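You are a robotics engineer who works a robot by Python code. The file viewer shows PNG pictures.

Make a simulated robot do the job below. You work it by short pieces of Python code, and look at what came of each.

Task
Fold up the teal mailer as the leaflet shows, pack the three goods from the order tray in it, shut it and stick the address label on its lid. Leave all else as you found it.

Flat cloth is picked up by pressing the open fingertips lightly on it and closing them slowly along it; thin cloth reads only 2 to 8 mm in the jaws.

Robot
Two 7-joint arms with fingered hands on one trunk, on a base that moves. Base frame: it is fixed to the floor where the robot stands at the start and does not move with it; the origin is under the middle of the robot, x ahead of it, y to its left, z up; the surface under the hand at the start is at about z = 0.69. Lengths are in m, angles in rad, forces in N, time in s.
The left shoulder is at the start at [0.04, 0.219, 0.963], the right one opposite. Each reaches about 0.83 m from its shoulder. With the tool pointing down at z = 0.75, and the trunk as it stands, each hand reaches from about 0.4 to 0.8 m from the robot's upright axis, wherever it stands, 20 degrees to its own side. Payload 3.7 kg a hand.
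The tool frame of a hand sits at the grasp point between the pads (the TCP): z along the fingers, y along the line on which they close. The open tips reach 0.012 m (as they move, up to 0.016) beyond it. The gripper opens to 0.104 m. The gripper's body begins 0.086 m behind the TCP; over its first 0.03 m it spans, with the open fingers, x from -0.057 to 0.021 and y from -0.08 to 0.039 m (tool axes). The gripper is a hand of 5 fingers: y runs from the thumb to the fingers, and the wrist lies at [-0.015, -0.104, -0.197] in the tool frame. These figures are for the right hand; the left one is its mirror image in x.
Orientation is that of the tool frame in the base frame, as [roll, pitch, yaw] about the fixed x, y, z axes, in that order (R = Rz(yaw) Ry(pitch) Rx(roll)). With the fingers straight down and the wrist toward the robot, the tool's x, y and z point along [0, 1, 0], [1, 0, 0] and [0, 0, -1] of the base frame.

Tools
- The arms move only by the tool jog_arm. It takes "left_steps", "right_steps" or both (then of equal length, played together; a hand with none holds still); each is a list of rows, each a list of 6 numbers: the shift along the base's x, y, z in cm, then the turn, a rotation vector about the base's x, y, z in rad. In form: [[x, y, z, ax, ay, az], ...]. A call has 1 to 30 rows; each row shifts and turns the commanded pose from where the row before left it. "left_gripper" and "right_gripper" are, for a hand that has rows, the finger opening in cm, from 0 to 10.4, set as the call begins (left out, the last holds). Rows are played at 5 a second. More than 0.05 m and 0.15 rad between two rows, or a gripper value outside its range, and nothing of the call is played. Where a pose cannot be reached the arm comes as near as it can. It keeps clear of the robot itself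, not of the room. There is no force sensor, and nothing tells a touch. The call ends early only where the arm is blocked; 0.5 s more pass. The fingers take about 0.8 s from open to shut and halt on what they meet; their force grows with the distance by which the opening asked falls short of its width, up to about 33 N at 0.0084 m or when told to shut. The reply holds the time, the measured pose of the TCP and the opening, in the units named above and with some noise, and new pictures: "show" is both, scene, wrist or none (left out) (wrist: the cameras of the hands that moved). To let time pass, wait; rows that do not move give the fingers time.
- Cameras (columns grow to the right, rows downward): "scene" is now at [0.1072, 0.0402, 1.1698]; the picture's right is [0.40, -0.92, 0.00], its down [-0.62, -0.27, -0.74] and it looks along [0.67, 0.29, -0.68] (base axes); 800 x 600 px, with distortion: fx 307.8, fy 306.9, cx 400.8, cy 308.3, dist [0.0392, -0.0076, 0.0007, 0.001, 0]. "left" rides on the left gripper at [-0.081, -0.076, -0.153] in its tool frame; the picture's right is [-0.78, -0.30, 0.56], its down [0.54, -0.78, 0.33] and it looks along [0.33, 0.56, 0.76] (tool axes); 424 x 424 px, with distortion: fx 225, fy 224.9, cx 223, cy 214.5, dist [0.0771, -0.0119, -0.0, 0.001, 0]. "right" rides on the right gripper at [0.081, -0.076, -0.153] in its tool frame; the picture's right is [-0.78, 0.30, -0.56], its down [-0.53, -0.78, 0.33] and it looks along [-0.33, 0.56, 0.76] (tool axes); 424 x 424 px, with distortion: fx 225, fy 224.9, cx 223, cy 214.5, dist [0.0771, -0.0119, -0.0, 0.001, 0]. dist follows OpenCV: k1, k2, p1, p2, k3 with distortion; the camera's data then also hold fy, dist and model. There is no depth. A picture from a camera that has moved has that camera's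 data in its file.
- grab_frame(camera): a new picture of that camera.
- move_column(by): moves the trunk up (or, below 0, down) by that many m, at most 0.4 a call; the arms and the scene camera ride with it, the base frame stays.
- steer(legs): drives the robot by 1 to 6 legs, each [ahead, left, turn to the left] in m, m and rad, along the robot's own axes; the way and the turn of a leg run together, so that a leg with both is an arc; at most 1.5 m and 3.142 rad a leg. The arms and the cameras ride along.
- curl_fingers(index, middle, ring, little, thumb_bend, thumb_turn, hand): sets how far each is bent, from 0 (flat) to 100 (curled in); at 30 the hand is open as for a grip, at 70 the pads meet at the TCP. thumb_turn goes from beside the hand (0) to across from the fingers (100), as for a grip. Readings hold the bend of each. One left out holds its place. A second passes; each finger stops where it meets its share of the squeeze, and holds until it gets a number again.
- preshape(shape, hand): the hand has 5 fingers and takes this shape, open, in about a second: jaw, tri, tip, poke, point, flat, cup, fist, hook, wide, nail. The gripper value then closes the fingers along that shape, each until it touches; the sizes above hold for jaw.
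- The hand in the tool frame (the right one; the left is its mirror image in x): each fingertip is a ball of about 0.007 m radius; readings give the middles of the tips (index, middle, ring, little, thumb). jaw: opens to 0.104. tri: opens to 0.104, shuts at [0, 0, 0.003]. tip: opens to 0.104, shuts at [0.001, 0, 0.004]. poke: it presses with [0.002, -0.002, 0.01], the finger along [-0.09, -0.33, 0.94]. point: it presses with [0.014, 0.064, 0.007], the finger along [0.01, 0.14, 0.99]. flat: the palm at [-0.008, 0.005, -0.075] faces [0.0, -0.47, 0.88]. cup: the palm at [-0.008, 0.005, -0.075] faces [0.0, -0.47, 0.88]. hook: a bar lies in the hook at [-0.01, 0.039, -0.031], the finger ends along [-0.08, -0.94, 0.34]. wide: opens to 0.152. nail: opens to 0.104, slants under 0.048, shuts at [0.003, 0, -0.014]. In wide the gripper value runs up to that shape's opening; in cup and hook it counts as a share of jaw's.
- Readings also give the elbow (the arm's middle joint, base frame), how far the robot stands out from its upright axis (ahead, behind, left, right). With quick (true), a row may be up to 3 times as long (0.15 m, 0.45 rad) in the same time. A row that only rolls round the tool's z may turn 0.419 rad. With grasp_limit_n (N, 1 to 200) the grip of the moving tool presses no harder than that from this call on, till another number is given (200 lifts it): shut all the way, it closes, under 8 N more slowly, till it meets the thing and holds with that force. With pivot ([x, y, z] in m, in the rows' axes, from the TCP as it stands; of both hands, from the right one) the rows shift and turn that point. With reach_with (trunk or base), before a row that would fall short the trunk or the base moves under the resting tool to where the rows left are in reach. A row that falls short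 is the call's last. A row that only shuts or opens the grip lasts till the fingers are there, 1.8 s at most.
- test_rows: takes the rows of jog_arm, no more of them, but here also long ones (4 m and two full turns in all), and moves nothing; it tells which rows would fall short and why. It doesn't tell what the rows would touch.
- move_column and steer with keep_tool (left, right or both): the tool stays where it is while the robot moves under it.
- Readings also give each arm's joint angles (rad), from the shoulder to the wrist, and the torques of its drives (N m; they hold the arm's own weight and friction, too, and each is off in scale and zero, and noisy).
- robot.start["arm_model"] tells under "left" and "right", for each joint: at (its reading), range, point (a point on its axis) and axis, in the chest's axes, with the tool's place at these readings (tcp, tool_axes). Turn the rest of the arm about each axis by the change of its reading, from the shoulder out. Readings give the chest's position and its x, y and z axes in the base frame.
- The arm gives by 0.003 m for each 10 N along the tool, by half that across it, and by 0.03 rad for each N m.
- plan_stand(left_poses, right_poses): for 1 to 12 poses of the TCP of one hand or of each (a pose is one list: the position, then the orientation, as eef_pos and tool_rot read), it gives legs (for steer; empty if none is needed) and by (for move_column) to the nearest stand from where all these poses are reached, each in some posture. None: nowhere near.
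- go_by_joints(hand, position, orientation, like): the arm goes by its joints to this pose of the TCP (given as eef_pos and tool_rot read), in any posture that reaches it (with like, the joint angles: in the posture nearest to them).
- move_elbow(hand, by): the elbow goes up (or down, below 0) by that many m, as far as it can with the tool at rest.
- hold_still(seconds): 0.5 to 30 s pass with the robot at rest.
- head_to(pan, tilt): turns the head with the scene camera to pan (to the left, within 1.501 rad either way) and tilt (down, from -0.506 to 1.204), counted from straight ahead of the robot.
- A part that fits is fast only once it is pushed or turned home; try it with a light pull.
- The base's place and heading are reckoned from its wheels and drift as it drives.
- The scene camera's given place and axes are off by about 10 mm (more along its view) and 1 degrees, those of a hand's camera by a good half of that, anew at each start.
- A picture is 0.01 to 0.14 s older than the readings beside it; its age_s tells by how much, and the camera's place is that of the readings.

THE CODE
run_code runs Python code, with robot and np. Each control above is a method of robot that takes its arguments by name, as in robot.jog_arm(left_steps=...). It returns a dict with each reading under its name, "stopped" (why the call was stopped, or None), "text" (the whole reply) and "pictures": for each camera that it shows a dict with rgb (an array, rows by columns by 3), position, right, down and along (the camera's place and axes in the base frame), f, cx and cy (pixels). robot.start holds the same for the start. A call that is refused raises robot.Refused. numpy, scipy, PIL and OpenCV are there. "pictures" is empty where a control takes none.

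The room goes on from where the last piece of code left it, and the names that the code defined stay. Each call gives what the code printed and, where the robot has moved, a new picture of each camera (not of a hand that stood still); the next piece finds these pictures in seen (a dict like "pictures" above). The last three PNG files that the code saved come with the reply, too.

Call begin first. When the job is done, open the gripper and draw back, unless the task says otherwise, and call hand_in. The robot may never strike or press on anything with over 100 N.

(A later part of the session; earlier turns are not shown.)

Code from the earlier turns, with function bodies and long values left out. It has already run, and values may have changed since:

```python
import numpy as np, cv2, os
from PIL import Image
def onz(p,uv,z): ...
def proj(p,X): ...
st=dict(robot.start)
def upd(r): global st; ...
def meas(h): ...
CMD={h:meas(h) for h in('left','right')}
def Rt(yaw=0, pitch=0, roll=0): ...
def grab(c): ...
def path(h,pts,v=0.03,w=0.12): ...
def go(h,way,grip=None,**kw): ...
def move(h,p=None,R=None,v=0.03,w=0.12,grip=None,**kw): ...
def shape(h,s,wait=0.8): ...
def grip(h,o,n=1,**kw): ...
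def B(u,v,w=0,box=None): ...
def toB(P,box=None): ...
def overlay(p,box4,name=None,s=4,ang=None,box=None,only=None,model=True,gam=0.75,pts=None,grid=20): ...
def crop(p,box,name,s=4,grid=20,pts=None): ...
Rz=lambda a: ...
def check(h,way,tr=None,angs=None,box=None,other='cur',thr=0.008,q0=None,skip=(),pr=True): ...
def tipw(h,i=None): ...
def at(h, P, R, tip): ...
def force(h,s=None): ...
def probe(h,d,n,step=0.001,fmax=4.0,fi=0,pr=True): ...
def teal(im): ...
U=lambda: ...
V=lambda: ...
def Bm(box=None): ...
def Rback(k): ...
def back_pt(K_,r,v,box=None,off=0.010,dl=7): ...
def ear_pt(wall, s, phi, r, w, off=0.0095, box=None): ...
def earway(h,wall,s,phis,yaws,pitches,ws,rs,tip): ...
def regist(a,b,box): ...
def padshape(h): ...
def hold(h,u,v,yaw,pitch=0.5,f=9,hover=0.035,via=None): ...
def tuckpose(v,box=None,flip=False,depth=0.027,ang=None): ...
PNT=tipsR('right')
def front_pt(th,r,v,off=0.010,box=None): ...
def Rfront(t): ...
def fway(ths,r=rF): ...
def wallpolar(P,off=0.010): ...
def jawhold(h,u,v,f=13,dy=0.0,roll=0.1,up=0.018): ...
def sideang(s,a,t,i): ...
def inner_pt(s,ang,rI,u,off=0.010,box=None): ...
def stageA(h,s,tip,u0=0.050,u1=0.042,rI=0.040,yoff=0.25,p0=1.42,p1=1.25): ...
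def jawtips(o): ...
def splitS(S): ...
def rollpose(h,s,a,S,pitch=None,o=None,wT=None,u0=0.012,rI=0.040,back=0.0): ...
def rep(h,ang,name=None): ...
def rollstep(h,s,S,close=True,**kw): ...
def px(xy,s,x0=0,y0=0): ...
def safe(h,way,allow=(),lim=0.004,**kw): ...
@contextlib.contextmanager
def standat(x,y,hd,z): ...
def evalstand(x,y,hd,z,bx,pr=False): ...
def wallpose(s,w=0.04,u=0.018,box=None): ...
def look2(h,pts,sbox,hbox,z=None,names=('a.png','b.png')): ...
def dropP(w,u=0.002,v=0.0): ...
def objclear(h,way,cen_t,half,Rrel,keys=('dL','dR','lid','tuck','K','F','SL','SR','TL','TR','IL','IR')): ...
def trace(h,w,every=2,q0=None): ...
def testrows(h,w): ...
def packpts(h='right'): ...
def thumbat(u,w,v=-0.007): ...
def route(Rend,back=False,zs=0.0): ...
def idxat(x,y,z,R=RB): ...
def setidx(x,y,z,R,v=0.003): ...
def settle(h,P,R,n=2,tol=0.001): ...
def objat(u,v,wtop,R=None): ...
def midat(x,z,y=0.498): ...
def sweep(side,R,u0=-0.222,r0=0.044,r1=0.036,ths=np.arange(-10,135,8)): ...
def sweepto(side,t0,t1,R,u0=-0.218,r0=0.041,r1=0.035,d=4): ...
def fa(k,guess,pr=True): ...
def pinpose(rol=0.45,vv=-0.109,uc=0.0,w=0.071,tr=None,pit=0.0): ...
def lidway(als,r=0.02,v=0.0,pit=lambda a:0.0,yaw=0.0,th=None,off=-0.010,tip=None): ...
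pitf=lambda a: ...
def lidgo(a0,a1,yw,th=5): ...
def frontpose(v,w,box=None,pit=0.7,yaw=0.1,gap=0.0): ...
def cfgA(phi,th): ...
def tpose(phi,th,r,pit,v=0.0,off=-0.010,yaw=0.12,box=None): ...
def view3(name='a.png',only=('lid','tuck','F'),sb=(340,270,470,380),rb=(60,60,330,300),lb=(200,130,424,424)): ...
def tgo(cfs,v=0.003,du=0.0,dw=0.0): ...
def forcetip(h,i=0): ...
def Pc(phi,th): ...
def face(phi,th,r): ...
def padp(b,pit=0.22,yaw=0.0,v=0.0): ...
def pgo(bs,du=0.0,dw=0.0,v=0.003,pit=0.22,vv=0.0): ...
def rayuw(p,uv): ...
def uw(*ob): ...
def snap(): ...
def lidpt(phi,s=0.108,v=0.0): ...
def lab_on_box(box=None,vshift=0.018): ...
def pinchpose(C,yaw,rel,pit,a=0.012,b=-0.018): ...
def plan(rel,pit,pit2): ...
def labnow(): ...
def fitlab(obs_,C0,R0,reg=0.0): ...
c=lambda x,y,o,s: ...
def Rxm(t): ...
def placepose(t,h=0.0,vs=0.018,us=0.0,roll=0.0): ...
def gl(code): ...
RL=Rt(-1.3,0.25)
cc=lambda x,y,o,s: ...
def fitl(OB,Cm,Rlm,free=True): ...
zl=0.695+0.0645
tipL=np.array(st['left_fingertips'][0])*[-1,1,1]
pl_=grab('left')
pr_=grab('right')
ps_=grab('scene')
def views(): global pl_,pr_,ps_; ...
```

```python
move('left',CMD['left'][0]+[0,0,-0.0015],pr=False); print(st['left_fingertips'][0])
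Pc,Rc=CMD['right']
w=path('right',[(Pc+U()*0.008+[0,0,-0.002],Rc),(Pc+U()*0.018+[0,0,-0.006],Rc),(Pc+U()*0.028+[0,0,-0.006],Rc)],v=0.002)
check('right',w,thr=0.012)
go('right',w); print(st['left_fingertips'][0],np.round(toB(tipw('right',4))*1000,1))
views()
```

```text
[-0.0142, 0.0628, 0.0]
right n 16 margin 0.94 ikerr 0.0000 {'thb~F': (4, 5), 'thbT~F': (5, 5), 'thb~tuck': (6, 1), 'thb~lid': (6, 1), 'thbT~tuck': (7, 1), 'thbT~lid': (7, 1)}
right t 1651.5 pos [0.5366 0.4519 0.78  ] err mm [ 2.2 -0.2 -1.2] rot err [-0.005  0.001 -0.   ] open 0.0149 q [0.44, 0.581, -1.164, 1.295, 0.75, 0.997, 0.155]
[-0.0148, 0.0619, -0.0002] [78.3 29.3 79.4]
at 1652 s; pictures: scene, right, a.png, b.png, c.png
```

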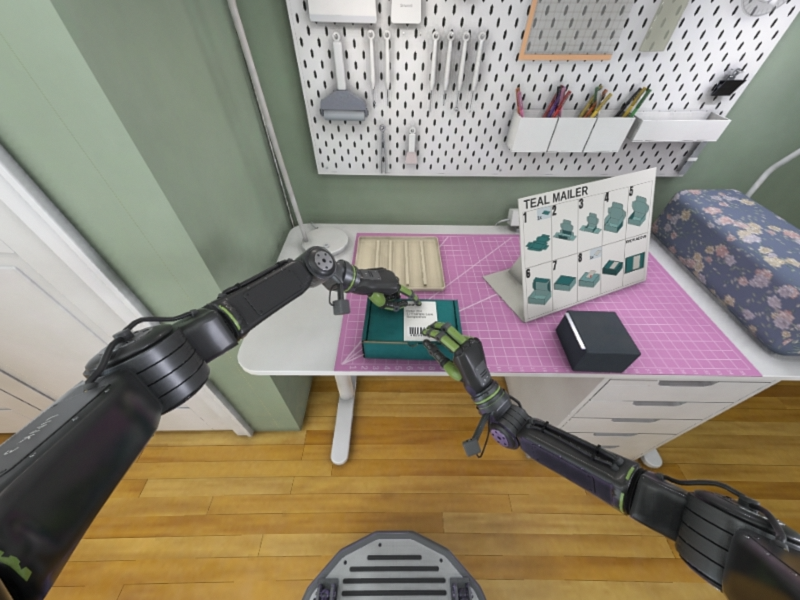

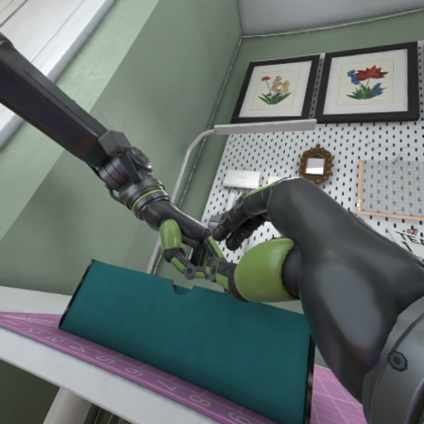

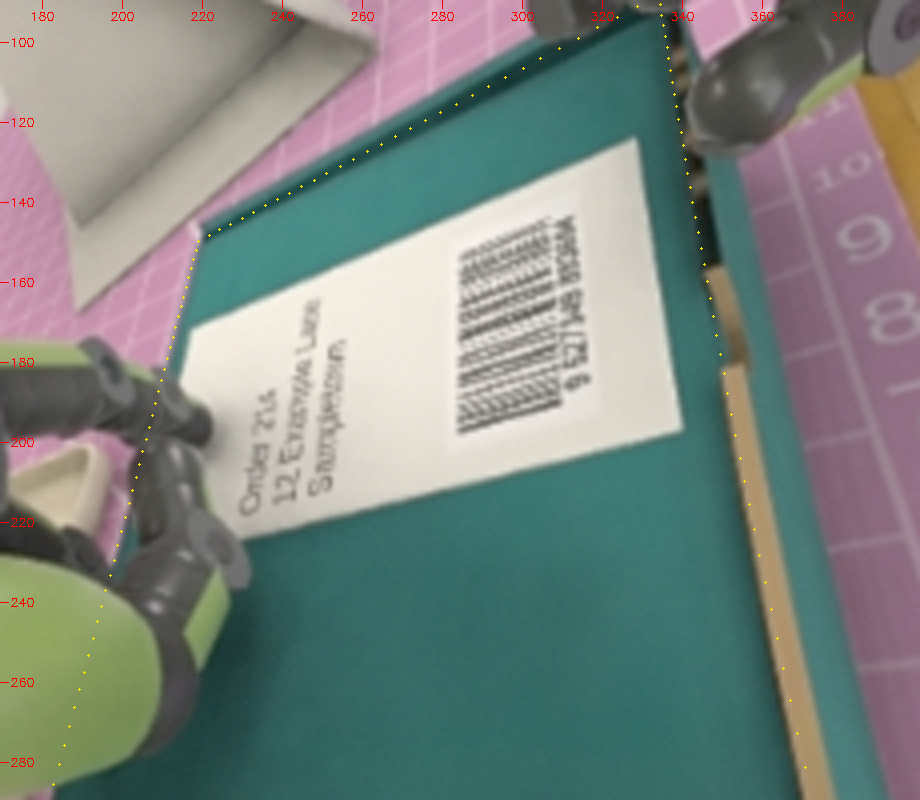

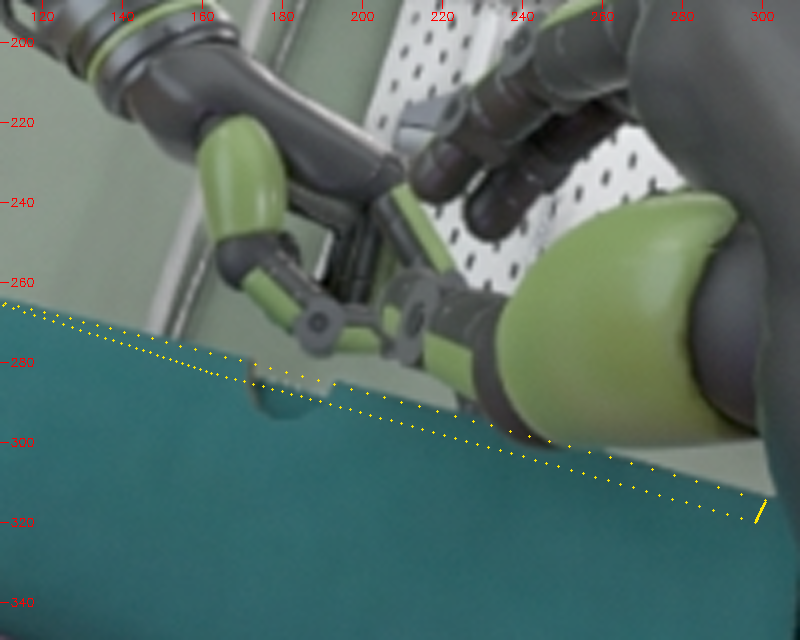

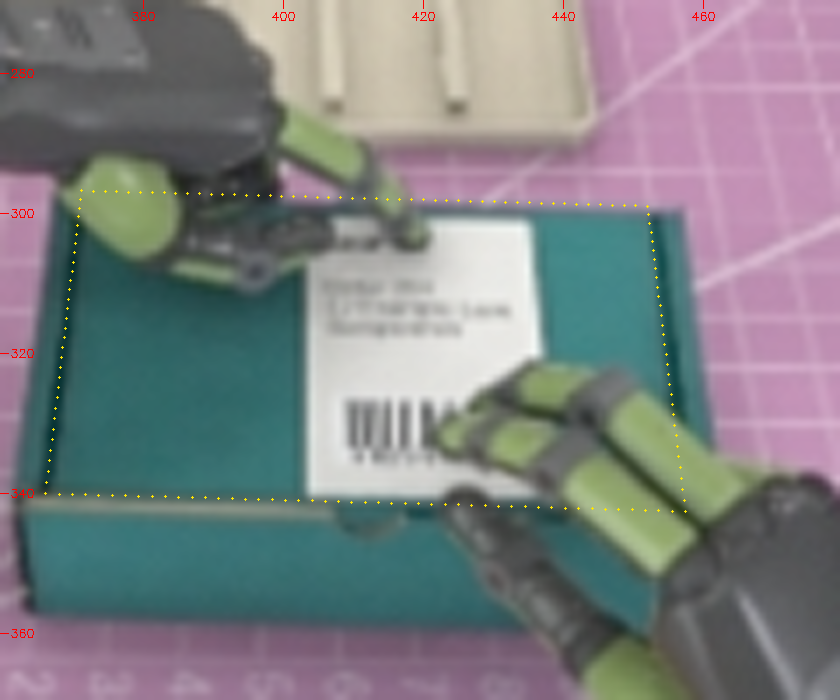

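```python
Pc,Rc=CMD['right']
w=path('right',[(Pc+U()*0.02+[0,0,0.01],Rc),(Pc+U()*0.07+V()*0.06+[0,0,0.04],Rc)],v=0.015)
safe('right',w,thr=0.02,lim=0.003); go('right',w)
print(np.round(toB(onz(pl_,[cc(683,430,(170,90),4),cc(637,138,(170,90),4),cc(191,329,(170,90),4)],zl-0.001))*1000,1))
fz0=force('left'); print(fz0)
for k in range(5):
    move('left',CMD['left'][0]+[0,0,-0.001],pr=False); print(np.round(force('left')-fz0,1),np.round(toB(tipw('left',0))*1000,1),st['left_fingertips'][0],np.round((meas('left')[0]-CMD['left'][0])*1000,1))
    if (force('left')-fz0)[2]<-5: break
views()
```

```text
right n 8 margin 0.84 ikerr 0.0000 {}
right t 1653.6 pos [0.4583 0.4011 0.8217] err mm [0.5 0.3 0.5] rot err [ 0.001  0.002 -0.004] open 0.0149 q [0.276, 0.883, -1.115, 1.672, 0.826, 1.005, 0.065]
[[ 58.4 -22.6  63.5]
 [ 57.6  50.8  63.5]
 [-58.6  57.8  63.5]]
[-0.7342  5.6443 23.3977]
[ 0.1 -1.7 -2.1] [-42.7  16.8  67.9] [-0.0142, 0.0627, 0.0003] [-0.5 -2.3  0.8]
[-1.1 -0.  -1. ] [-41.7  16.1  69.1] [-0.0145, 0.063, -0.0007] [-1.2 -1.4  2. ]
[ 0.  -0.9 -3.5] [-43.1  17.2  69.2] [-0.0145, 0.063, -0.0007] [ 0.1 -2.7  3. ]
[ 0. -1. -5.] [-44.8  15.9  68. ] [-0.0136, 0.064, -0.0004] [ 0.8 -1.   2.4]
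at 1656 s; pictures: scene, right, a.png, b.png, c.png
```

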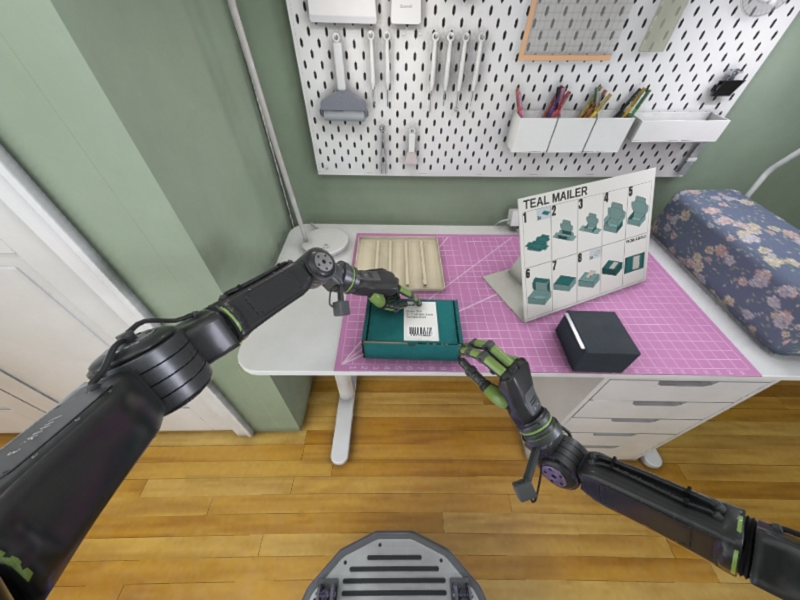

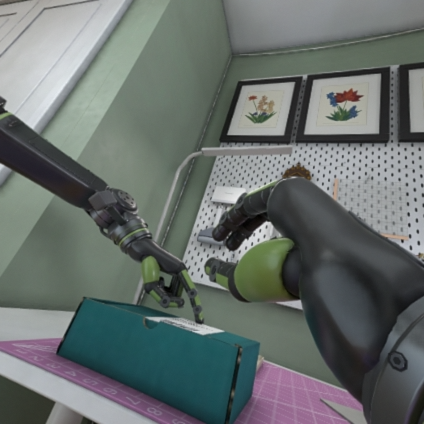

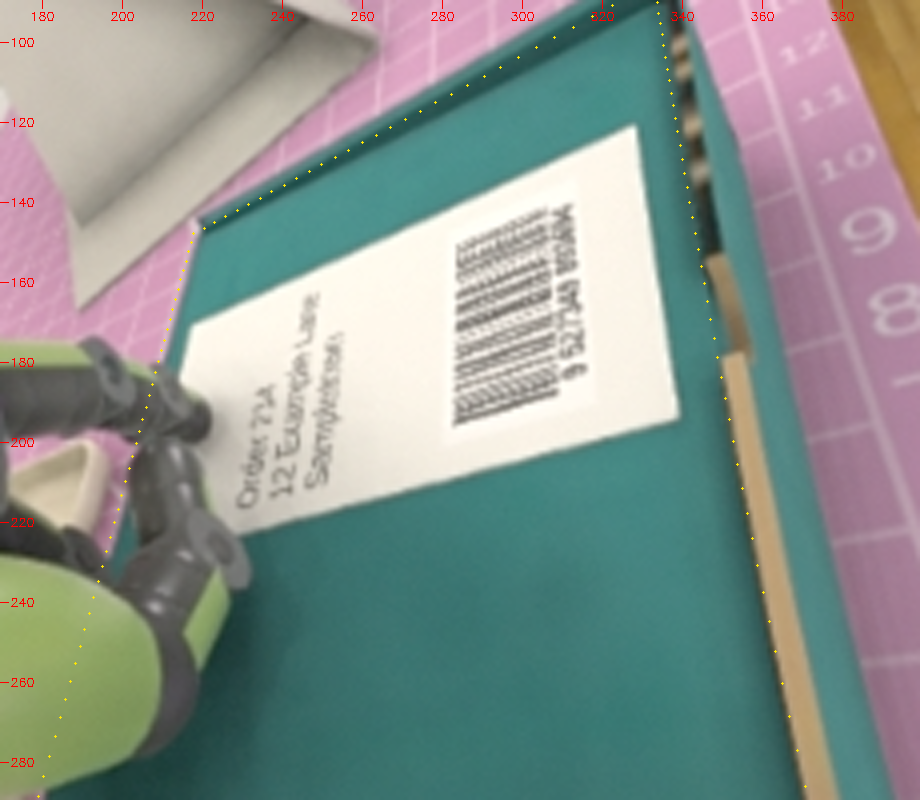

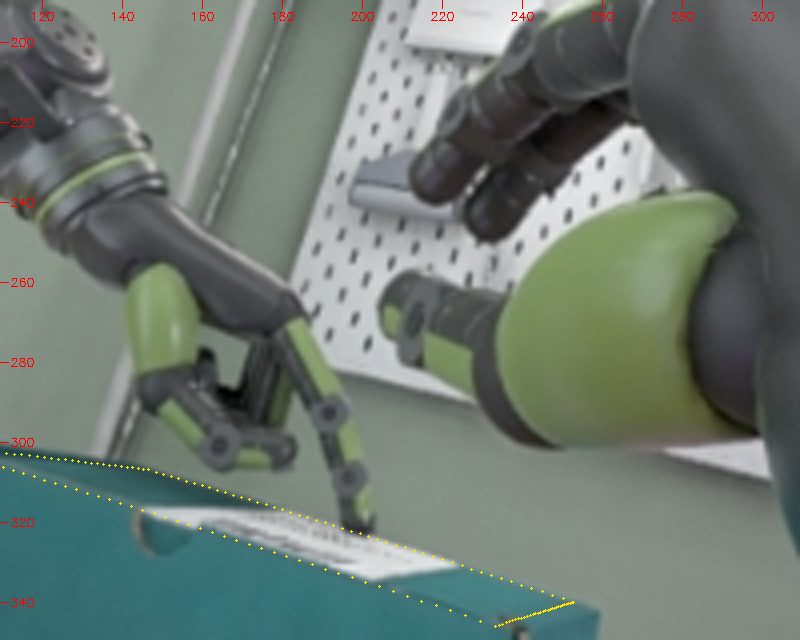

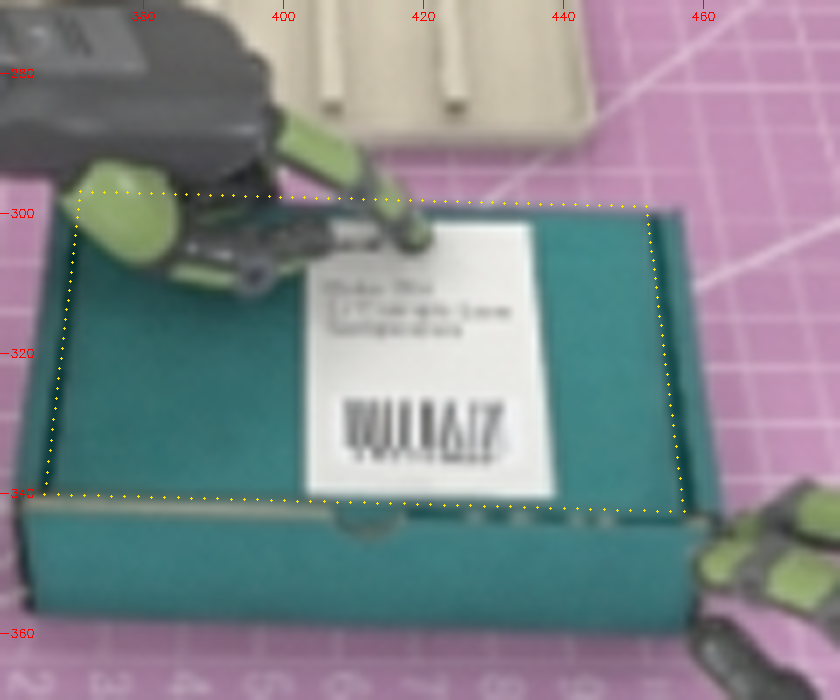

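```python
def lidw(u): return 0.0632-0.0012*u/0.065
def pressat(u,v,F=7.0):
    move('left',CMD['left'][0]+[0,0,0.016],v=0.006,pr=False)
    Pa=at('left',B(u,v,lidw(u)+0.007+0.011),RL,tipL)
    w_=path('left',[Pa],v=0.015); safe('left',w_,tr=PNT,thr=0.008,lim=0.003,pr=False); go('left',w_,pr=False)
    fs=[]
    for k in range(2):
        move('left',CMD['left'][0]+[0,0,-0.004],v=0.004,pr=False); fs.append(force('left'))
    fb=np.mean(fs,0); move('left',CMD['left'][0]+[0,0,-0.005],v=0.0025,pr=False); out=[]
    for k in range(7):
        move('left',CMD['left'][0]+[0,0,-0.001],pr=False); d_=force('left')-fb; out.append(round(-d_[2],1))
        if -d_[2]>F: break
    upd(robot.hold_still(seconds=0.8))
    print((u,v),out,'tip',np.round(toB(tipw('left',0))*1000,1))
pressat(0.0,0.015)
views()
```

```text
(0.0, 0.015) [np.float64(1.5), np.float64(2.3), np.float64(2.3), np.float64(4.6), np.float64(4.6), np.float64(6.1), np.float64(7.5)] tip [-0.6 18.  67.5]
at 1665 s; pictures: scene, left, a.png, b.png, c.png
```

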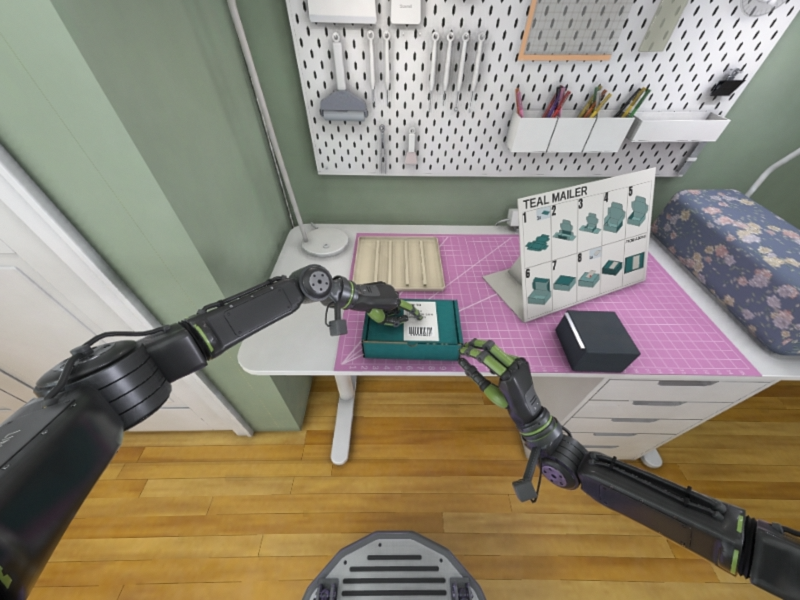

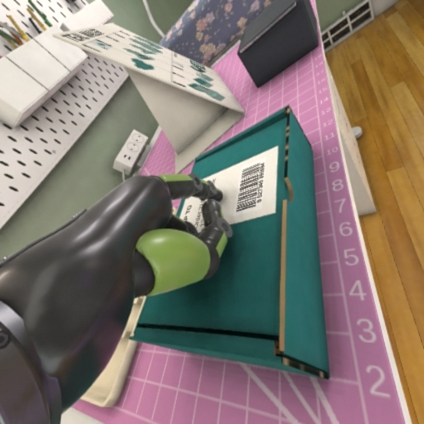

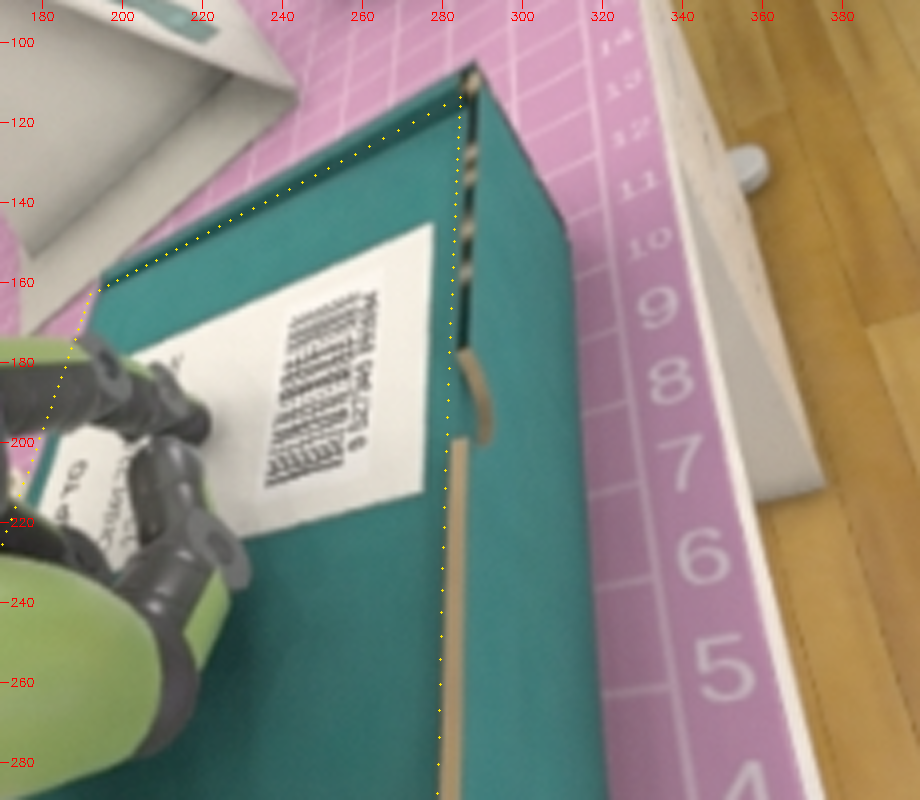

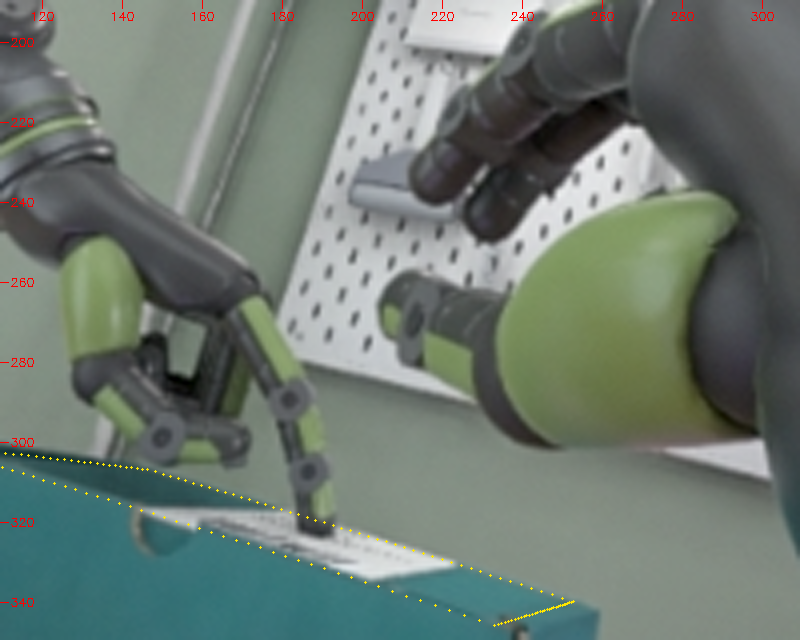

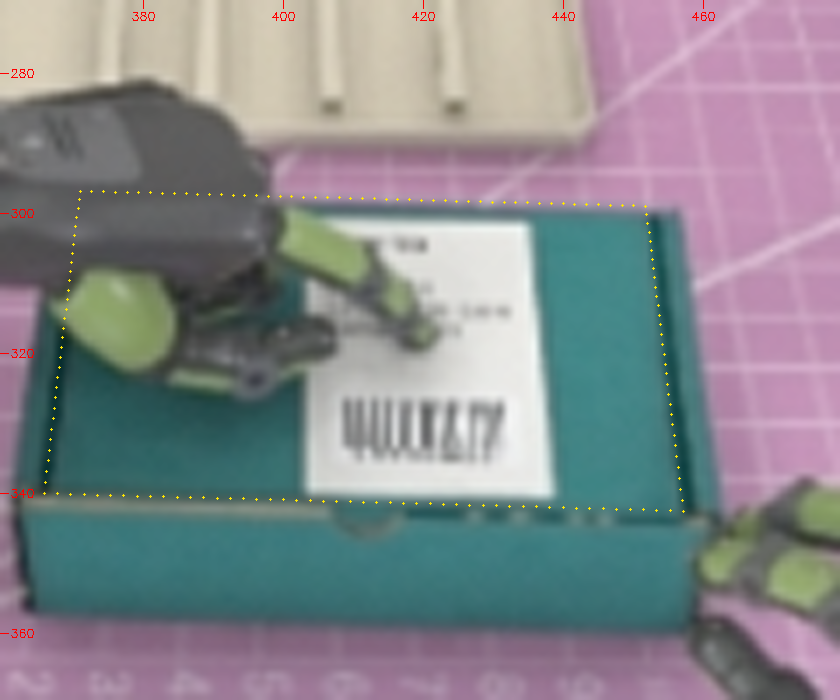

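```python
for u_,v_ in ((0.043,-0.011),(0.043,0.013),(0.043,0.037),(0.0,0.040),(-0.043,0.042),(-0.043,-0.008),(0.0,-0.010)):
    pressat(u_,v_,6.5)
views()
```

```text
(0.043, -0.011) [np.float64(0.9), np.float64(0.6), np.float64(1.8), np.float64(1.8), np.float64(4.8), np.float64(6.2), np.float64(5.1)] tip [42.6 -9.  64.4]
(0.043, 0.013) [np.float64(-0.1), np.float64(3.2), np.float64(2.8), np.float64(4.6), np.float64(4.7), np.float64(5.5), np.float64(4.3)] tip [41.5 14.9 66.6]
(0.043, 0.037) [np.float64(0.5), np.float64(1.0), np.float64(1.2), np.float64(3.3), np.float64(6.1), np.float64(7.3)] tip [42.1 38.2 65.1]
(0.0, 0.04) [np.float64(0.7), np.float64(0.9), np.float64(1.6), np.float64(2.1), np.float64(2.8), np.float64(5.0), np.float64(7.6)] tip [-1.6 41.5 67.6]
(-0.043, 0.042) [np.float64(4.6), np.float64(4.9), np.float64(4.6), np.float64(7.3)] tip [-43.7  44.   68.4]
(-0.043, -0.008) [np.float64(1.3), np.float64(3.1), np.float64(4.1), np.float64(4.8), np.float64(7.4)] tip [-44.6  -5.7  66.9]
(0.0, -0.01) [np.float64(1.2), np.float64(1.5), np.float64(4.1), np.float64(4.3), np.float64(5.7), np.float64(6.7)] tip [-2.2 -9.4 65.4]
at 1721 s; pictures: scene, left, a.png, b.png, c.png
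```

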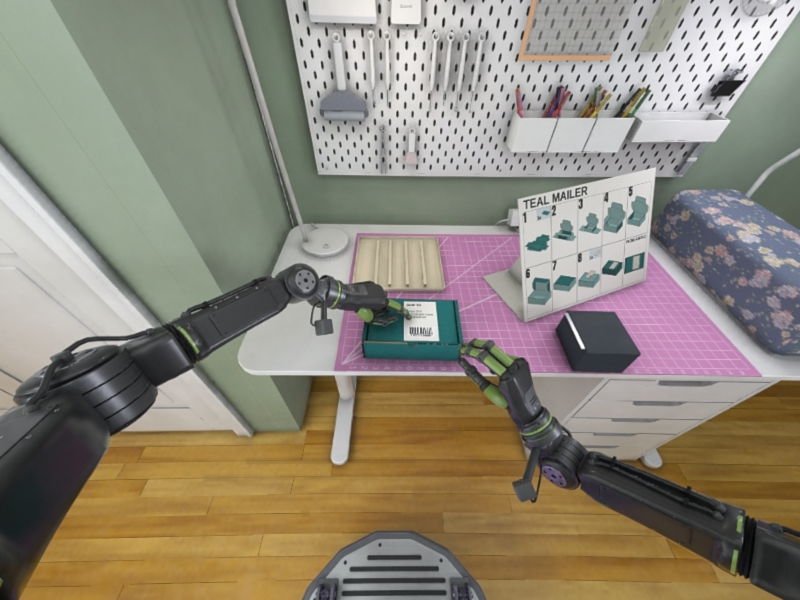

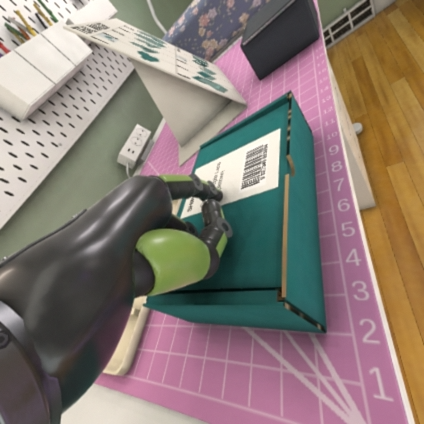

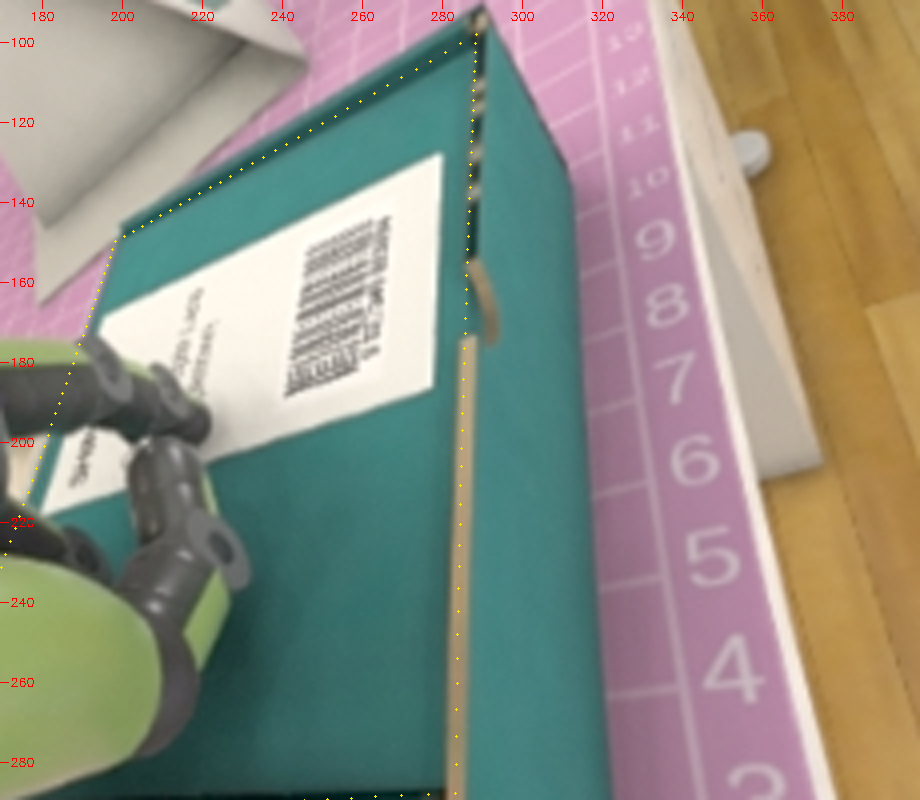

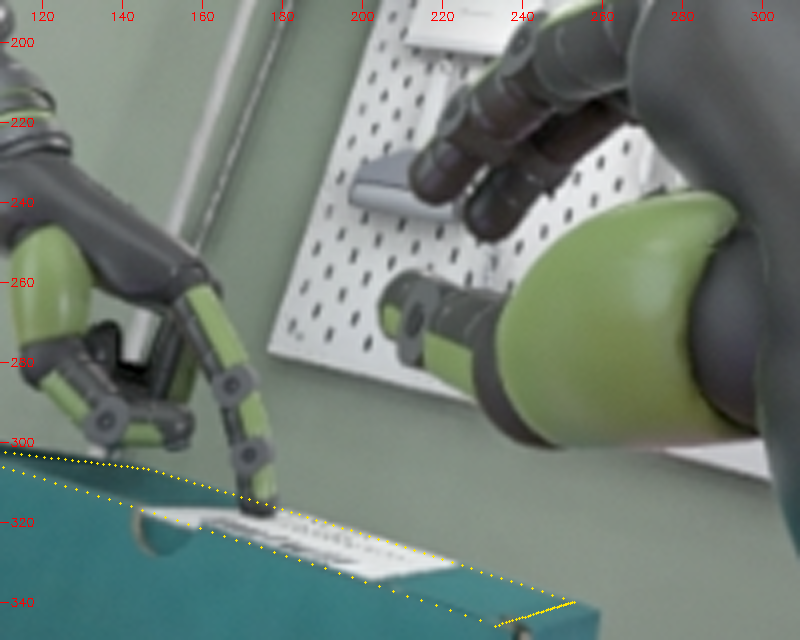

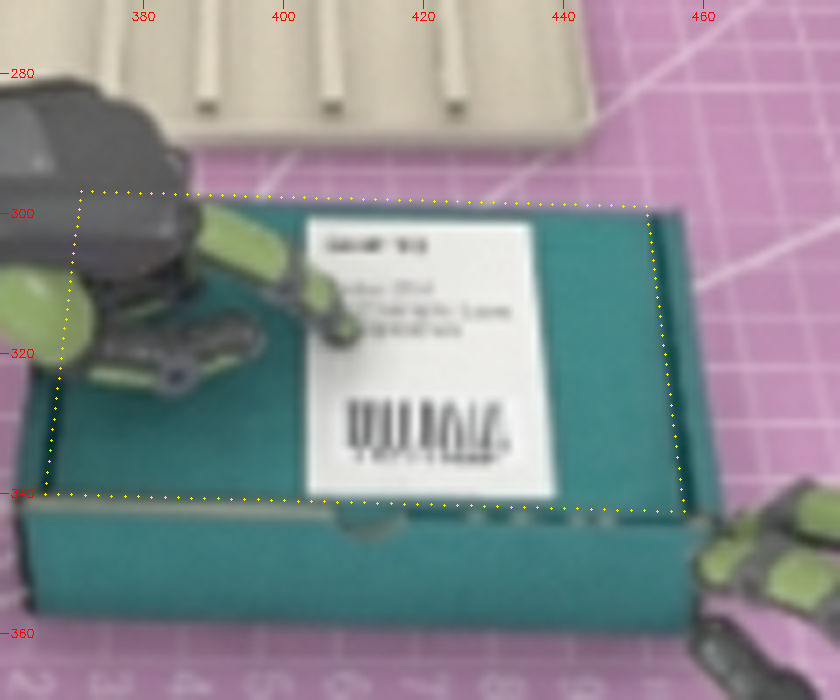

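```python
def edges(p):
    g=p['rgb'].astype(float); row=g[330:338].mean(0)  # across barcode-free edges
    def cross(sig,a,b):
        s=sig[a:b]; lo,hi=s[:2].mean(),s[-2:].mean(); t=(s-lo)/(hi-lo); return round(b-0.5-np.clip(t,0,1).sum(),2)
    r_=row[:,0]; col=g[:,428:434].mean(1)[:,0]
    return dict(labL=cross(r_,399,407),labR=cross(r_,434,443),boxL=cross(r_,358,368),boxR=cross(r_,457,467))
e0=edges(grab('scene')); print(e0)
move('left',CMD['left'][0]+[0,0,0.0035],pr=False); print(st['left_fingertips'][0], force('left')); t0=toB(tipw('left',0))
move('left',CMD['left'][0]+V()*0.010,v=0.002,pr=False); print(st['left_fingertips'][0], force('left'), np.round((toB(tipw('left',0))-t0)*1000,1))
move('left',CMD['left'][0]+[0,0,0.02],v=0.005,pr=False); print(force('left'))
views(); print(edges(ps_))
```

```text
{'labL': np.float64(403.24), 'labR': np.float64(438.18), 'boxL': np.float64(362.56), 'boxR': np.float64(461.07)}
[-0.0143, 0.0617, -0.0004] [-2.0108  8.6417 21.3019]
[-0.0128, 0.0597, -0.0001] [-0.4183  4.4735 18.8487] [-0.9  8.2 -1. ]
[-1.4899  7.0117 23.9831]
{'labL': np.float64(403.32), 'labR': np.float64(438.25), 'boxL': np.float64(362.67), 'boxR': np.float64(461.14)}
at 1724 s; pictures: scene, left, a.png, b.png, c.png
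```

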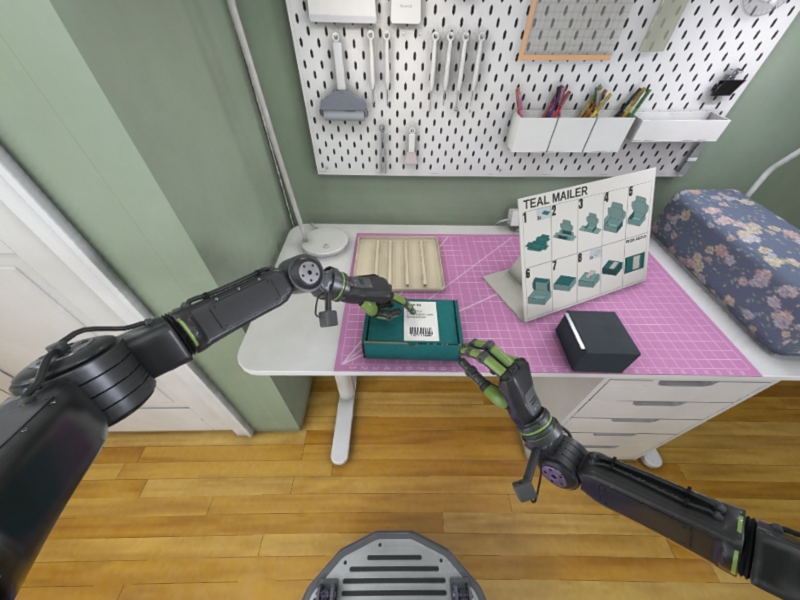

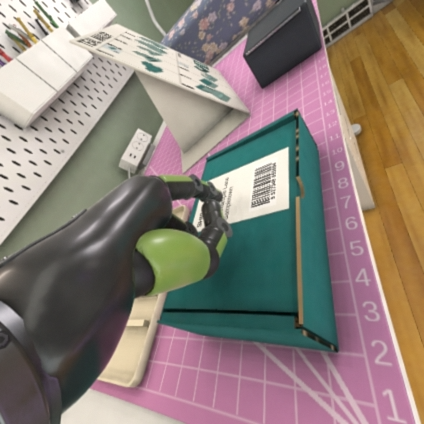

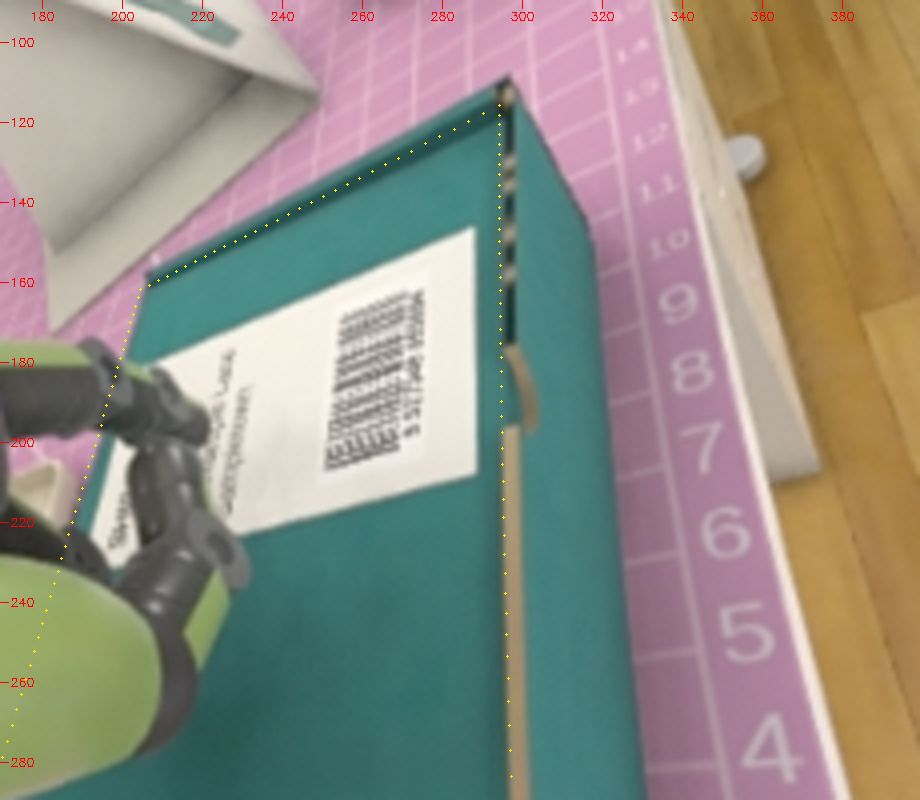

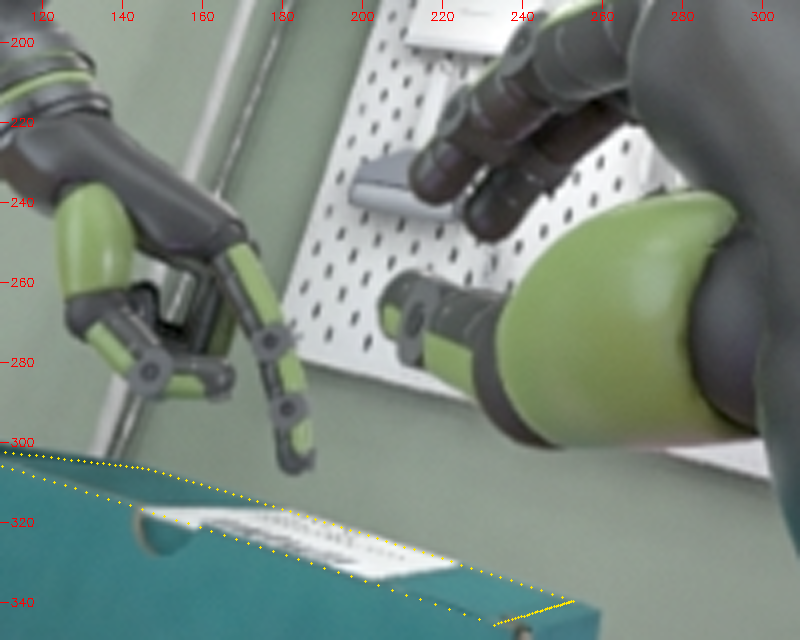

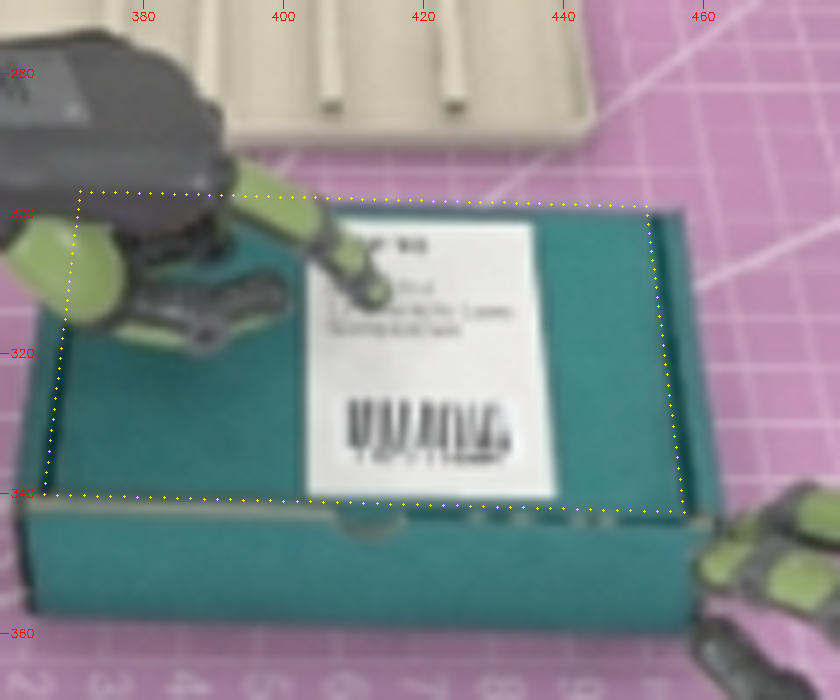

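```python
Pc,Rc=CMD['left']
wl=path('left',[(Pc+[0,0.02,0.05],Rc),(np.array([0.52,0.68,0.87]),Rt(-1.0,0.3))],v=0.025)
safe('left',wl,tr=PNT,thr=0.03); go('left',wl)
ps_=grab('scene')
crop(ps_,(510,160,665,330),'a.png',6,0)
X_,Y_=np.meshgrid(np.linspace(-0.13,0.13,780),np.linspace(-0.09,0.09,540))
Pw=np.array([B(y,x,0.0635) for x,y in ((0,0),)])[0]+Y_[...,None]*U()+X_[...,None]*V()
uv=proj(ps_,Pw.reshape(-1,3)).reshape(540,780,2).astype(np.float32)
Image.fromarray(cv2.remap(ps_['rgb'],uv[...,0],uv[...,1],cv2.INTER_CUBIC)).save('b.png')
Image.fromarray(robot.start['pictures']['scene']['rgb']).save('c.png')
```

```text
left n 10 margin 0.48 ikerr 0.0000 {}
left t 1727.2 pos [0.5225 0.6794 0.8696] err mm [ 2.5 -0.6 -0.4] rot err [-0.002  0.001  0.005] open 0.0 q [1.127, 1.148, -1.312, 2.023, 1.419, -0.571, -0.087]
at 1727 s; pictures: scene, left, a.png, b.png, c.png
```

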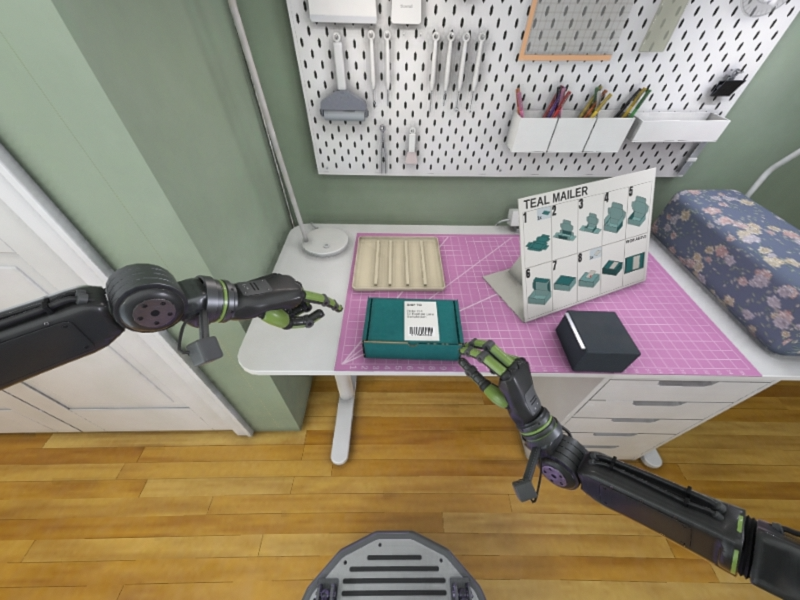

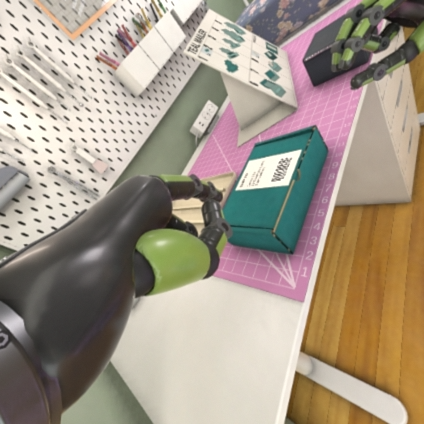

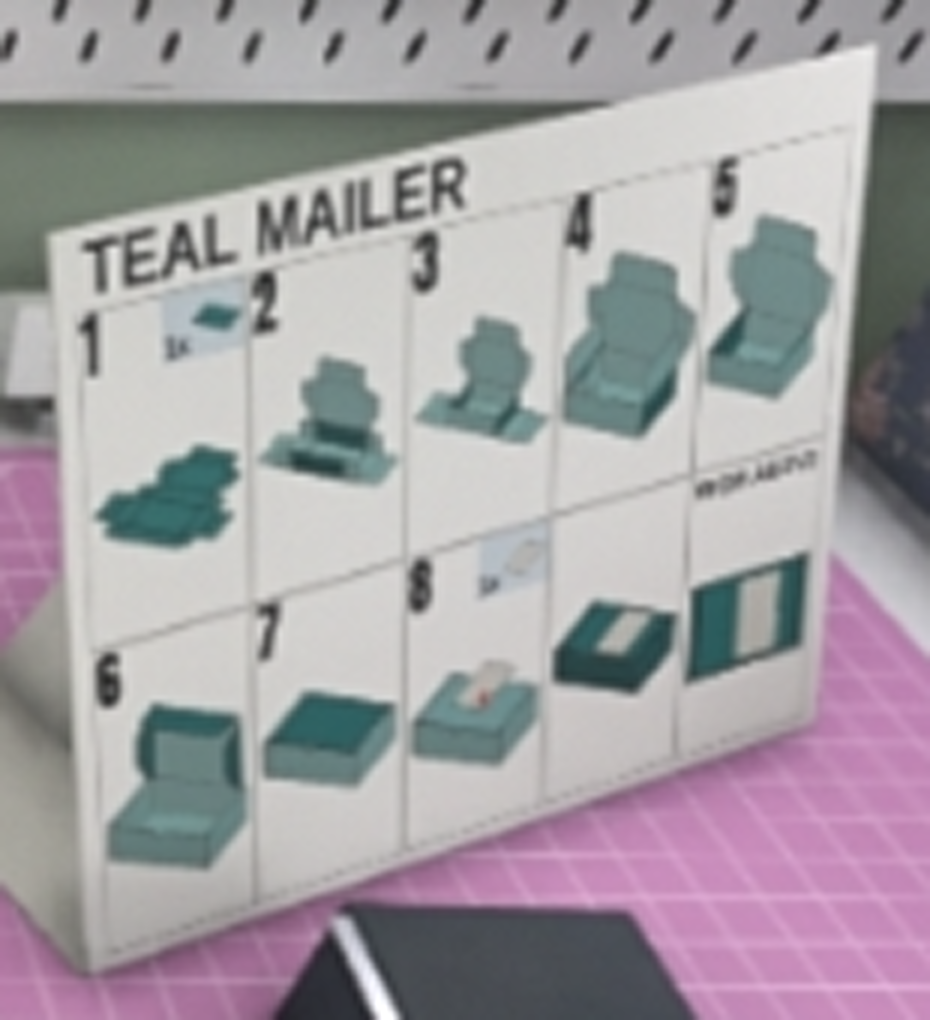

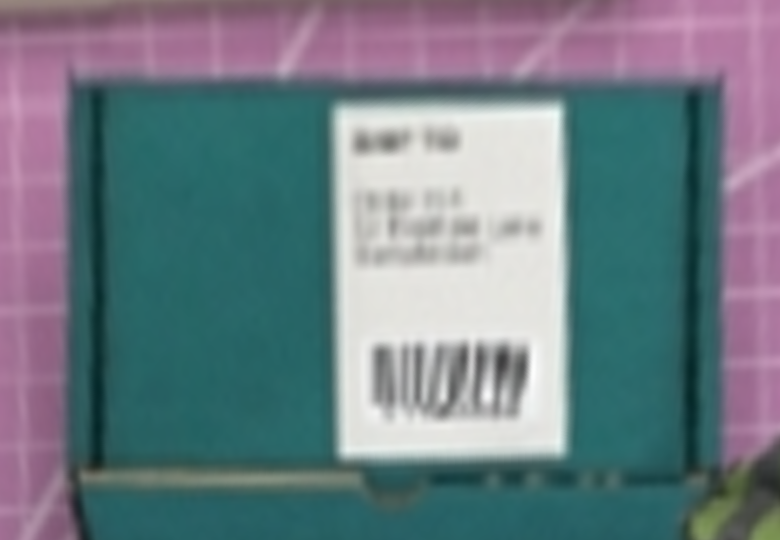

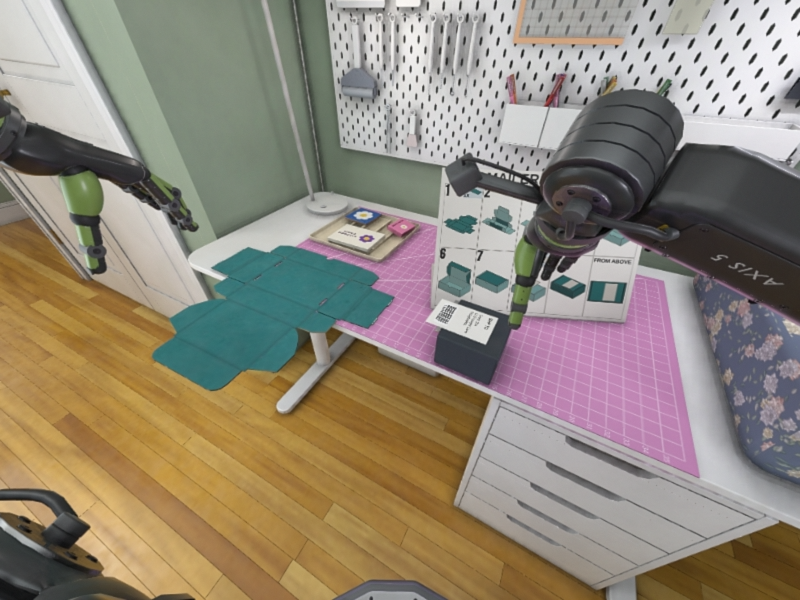

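```python
Pc,Rc=CMD['right']
w=path('right',[(np.array([0.40,0.30,0.87]),Rz(-0.4)@Rc)],v=0.025)
safe('right',w,thr=0.03); testrows('right',w); go('right',w)
Pc,Rc=CMD['left']
wl=path('left',[(np.array([0.47,0.71,0.89]),Rc)],v=0.025); safe('left',wl,tr=PNT,thr=0.03); go('left',wl)
shape('left','jaw',1.0); shape('right','jaw',1.0)
grip('right',10.4,3,grasp_limit_n=200); grip('left',10.4,3,grasp_limit_n=200)
upd(robot.hold_still(seconds=8))
print(st['left_opening'],st['right_opening'],st['left_eef_pos'],st['right_eef_pos'])
ps_=grab('scene'); pl_=grab('left'); pr_=grab('right')
print(edges(ps_))
overlay(ps_,(340,225,480,375),'a.png',6,model=False,grid=0)
uvb=proj(pl_,[B(0,0,0.04)])[0].astype(int); crop(pl_,(max(uvb[0]-80,0),max(uvb[1]-80,0),uvb[0]+80,uvb[1]+80),'b.png',5,0)
```

```text
right n 6 margin 0.49 ikerr 0.0000 {}
every row is in reach
right t 1729.4 pos [0.4014 0.3006 0.8702] err mm [1.4 0.6 0.2] rot err [-0.006  0.002 -0.002] open 0.0149 q [-0.11, 1.154, -0.894, 2.025, 1.176, 1.189, -0.38]
left n 3 margin 0.30 ikerr 0.0000 {}
left t 1730.6 pos [0.469  0.7073 0.8914] err mm [-1.  -2.7  1.4] rot err [-0.002 -0.     0.002] open 0.0 q [1.11, 1.354, -1.279, 2.224, 1.468, -0.557, -0.084]
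0.1035 0.0987 [0.4691, 0.7074, 0.8914] [0.4026, 0.3011, 0.8706]
{'labL': np.float64(403.58), 'labR': np.float64(438.46), 'boxL': np.float64(362.88), 'boxR': np.float64(461.34)}
at 1744 s; pictures: scene, right, left, a.png, b.png
```

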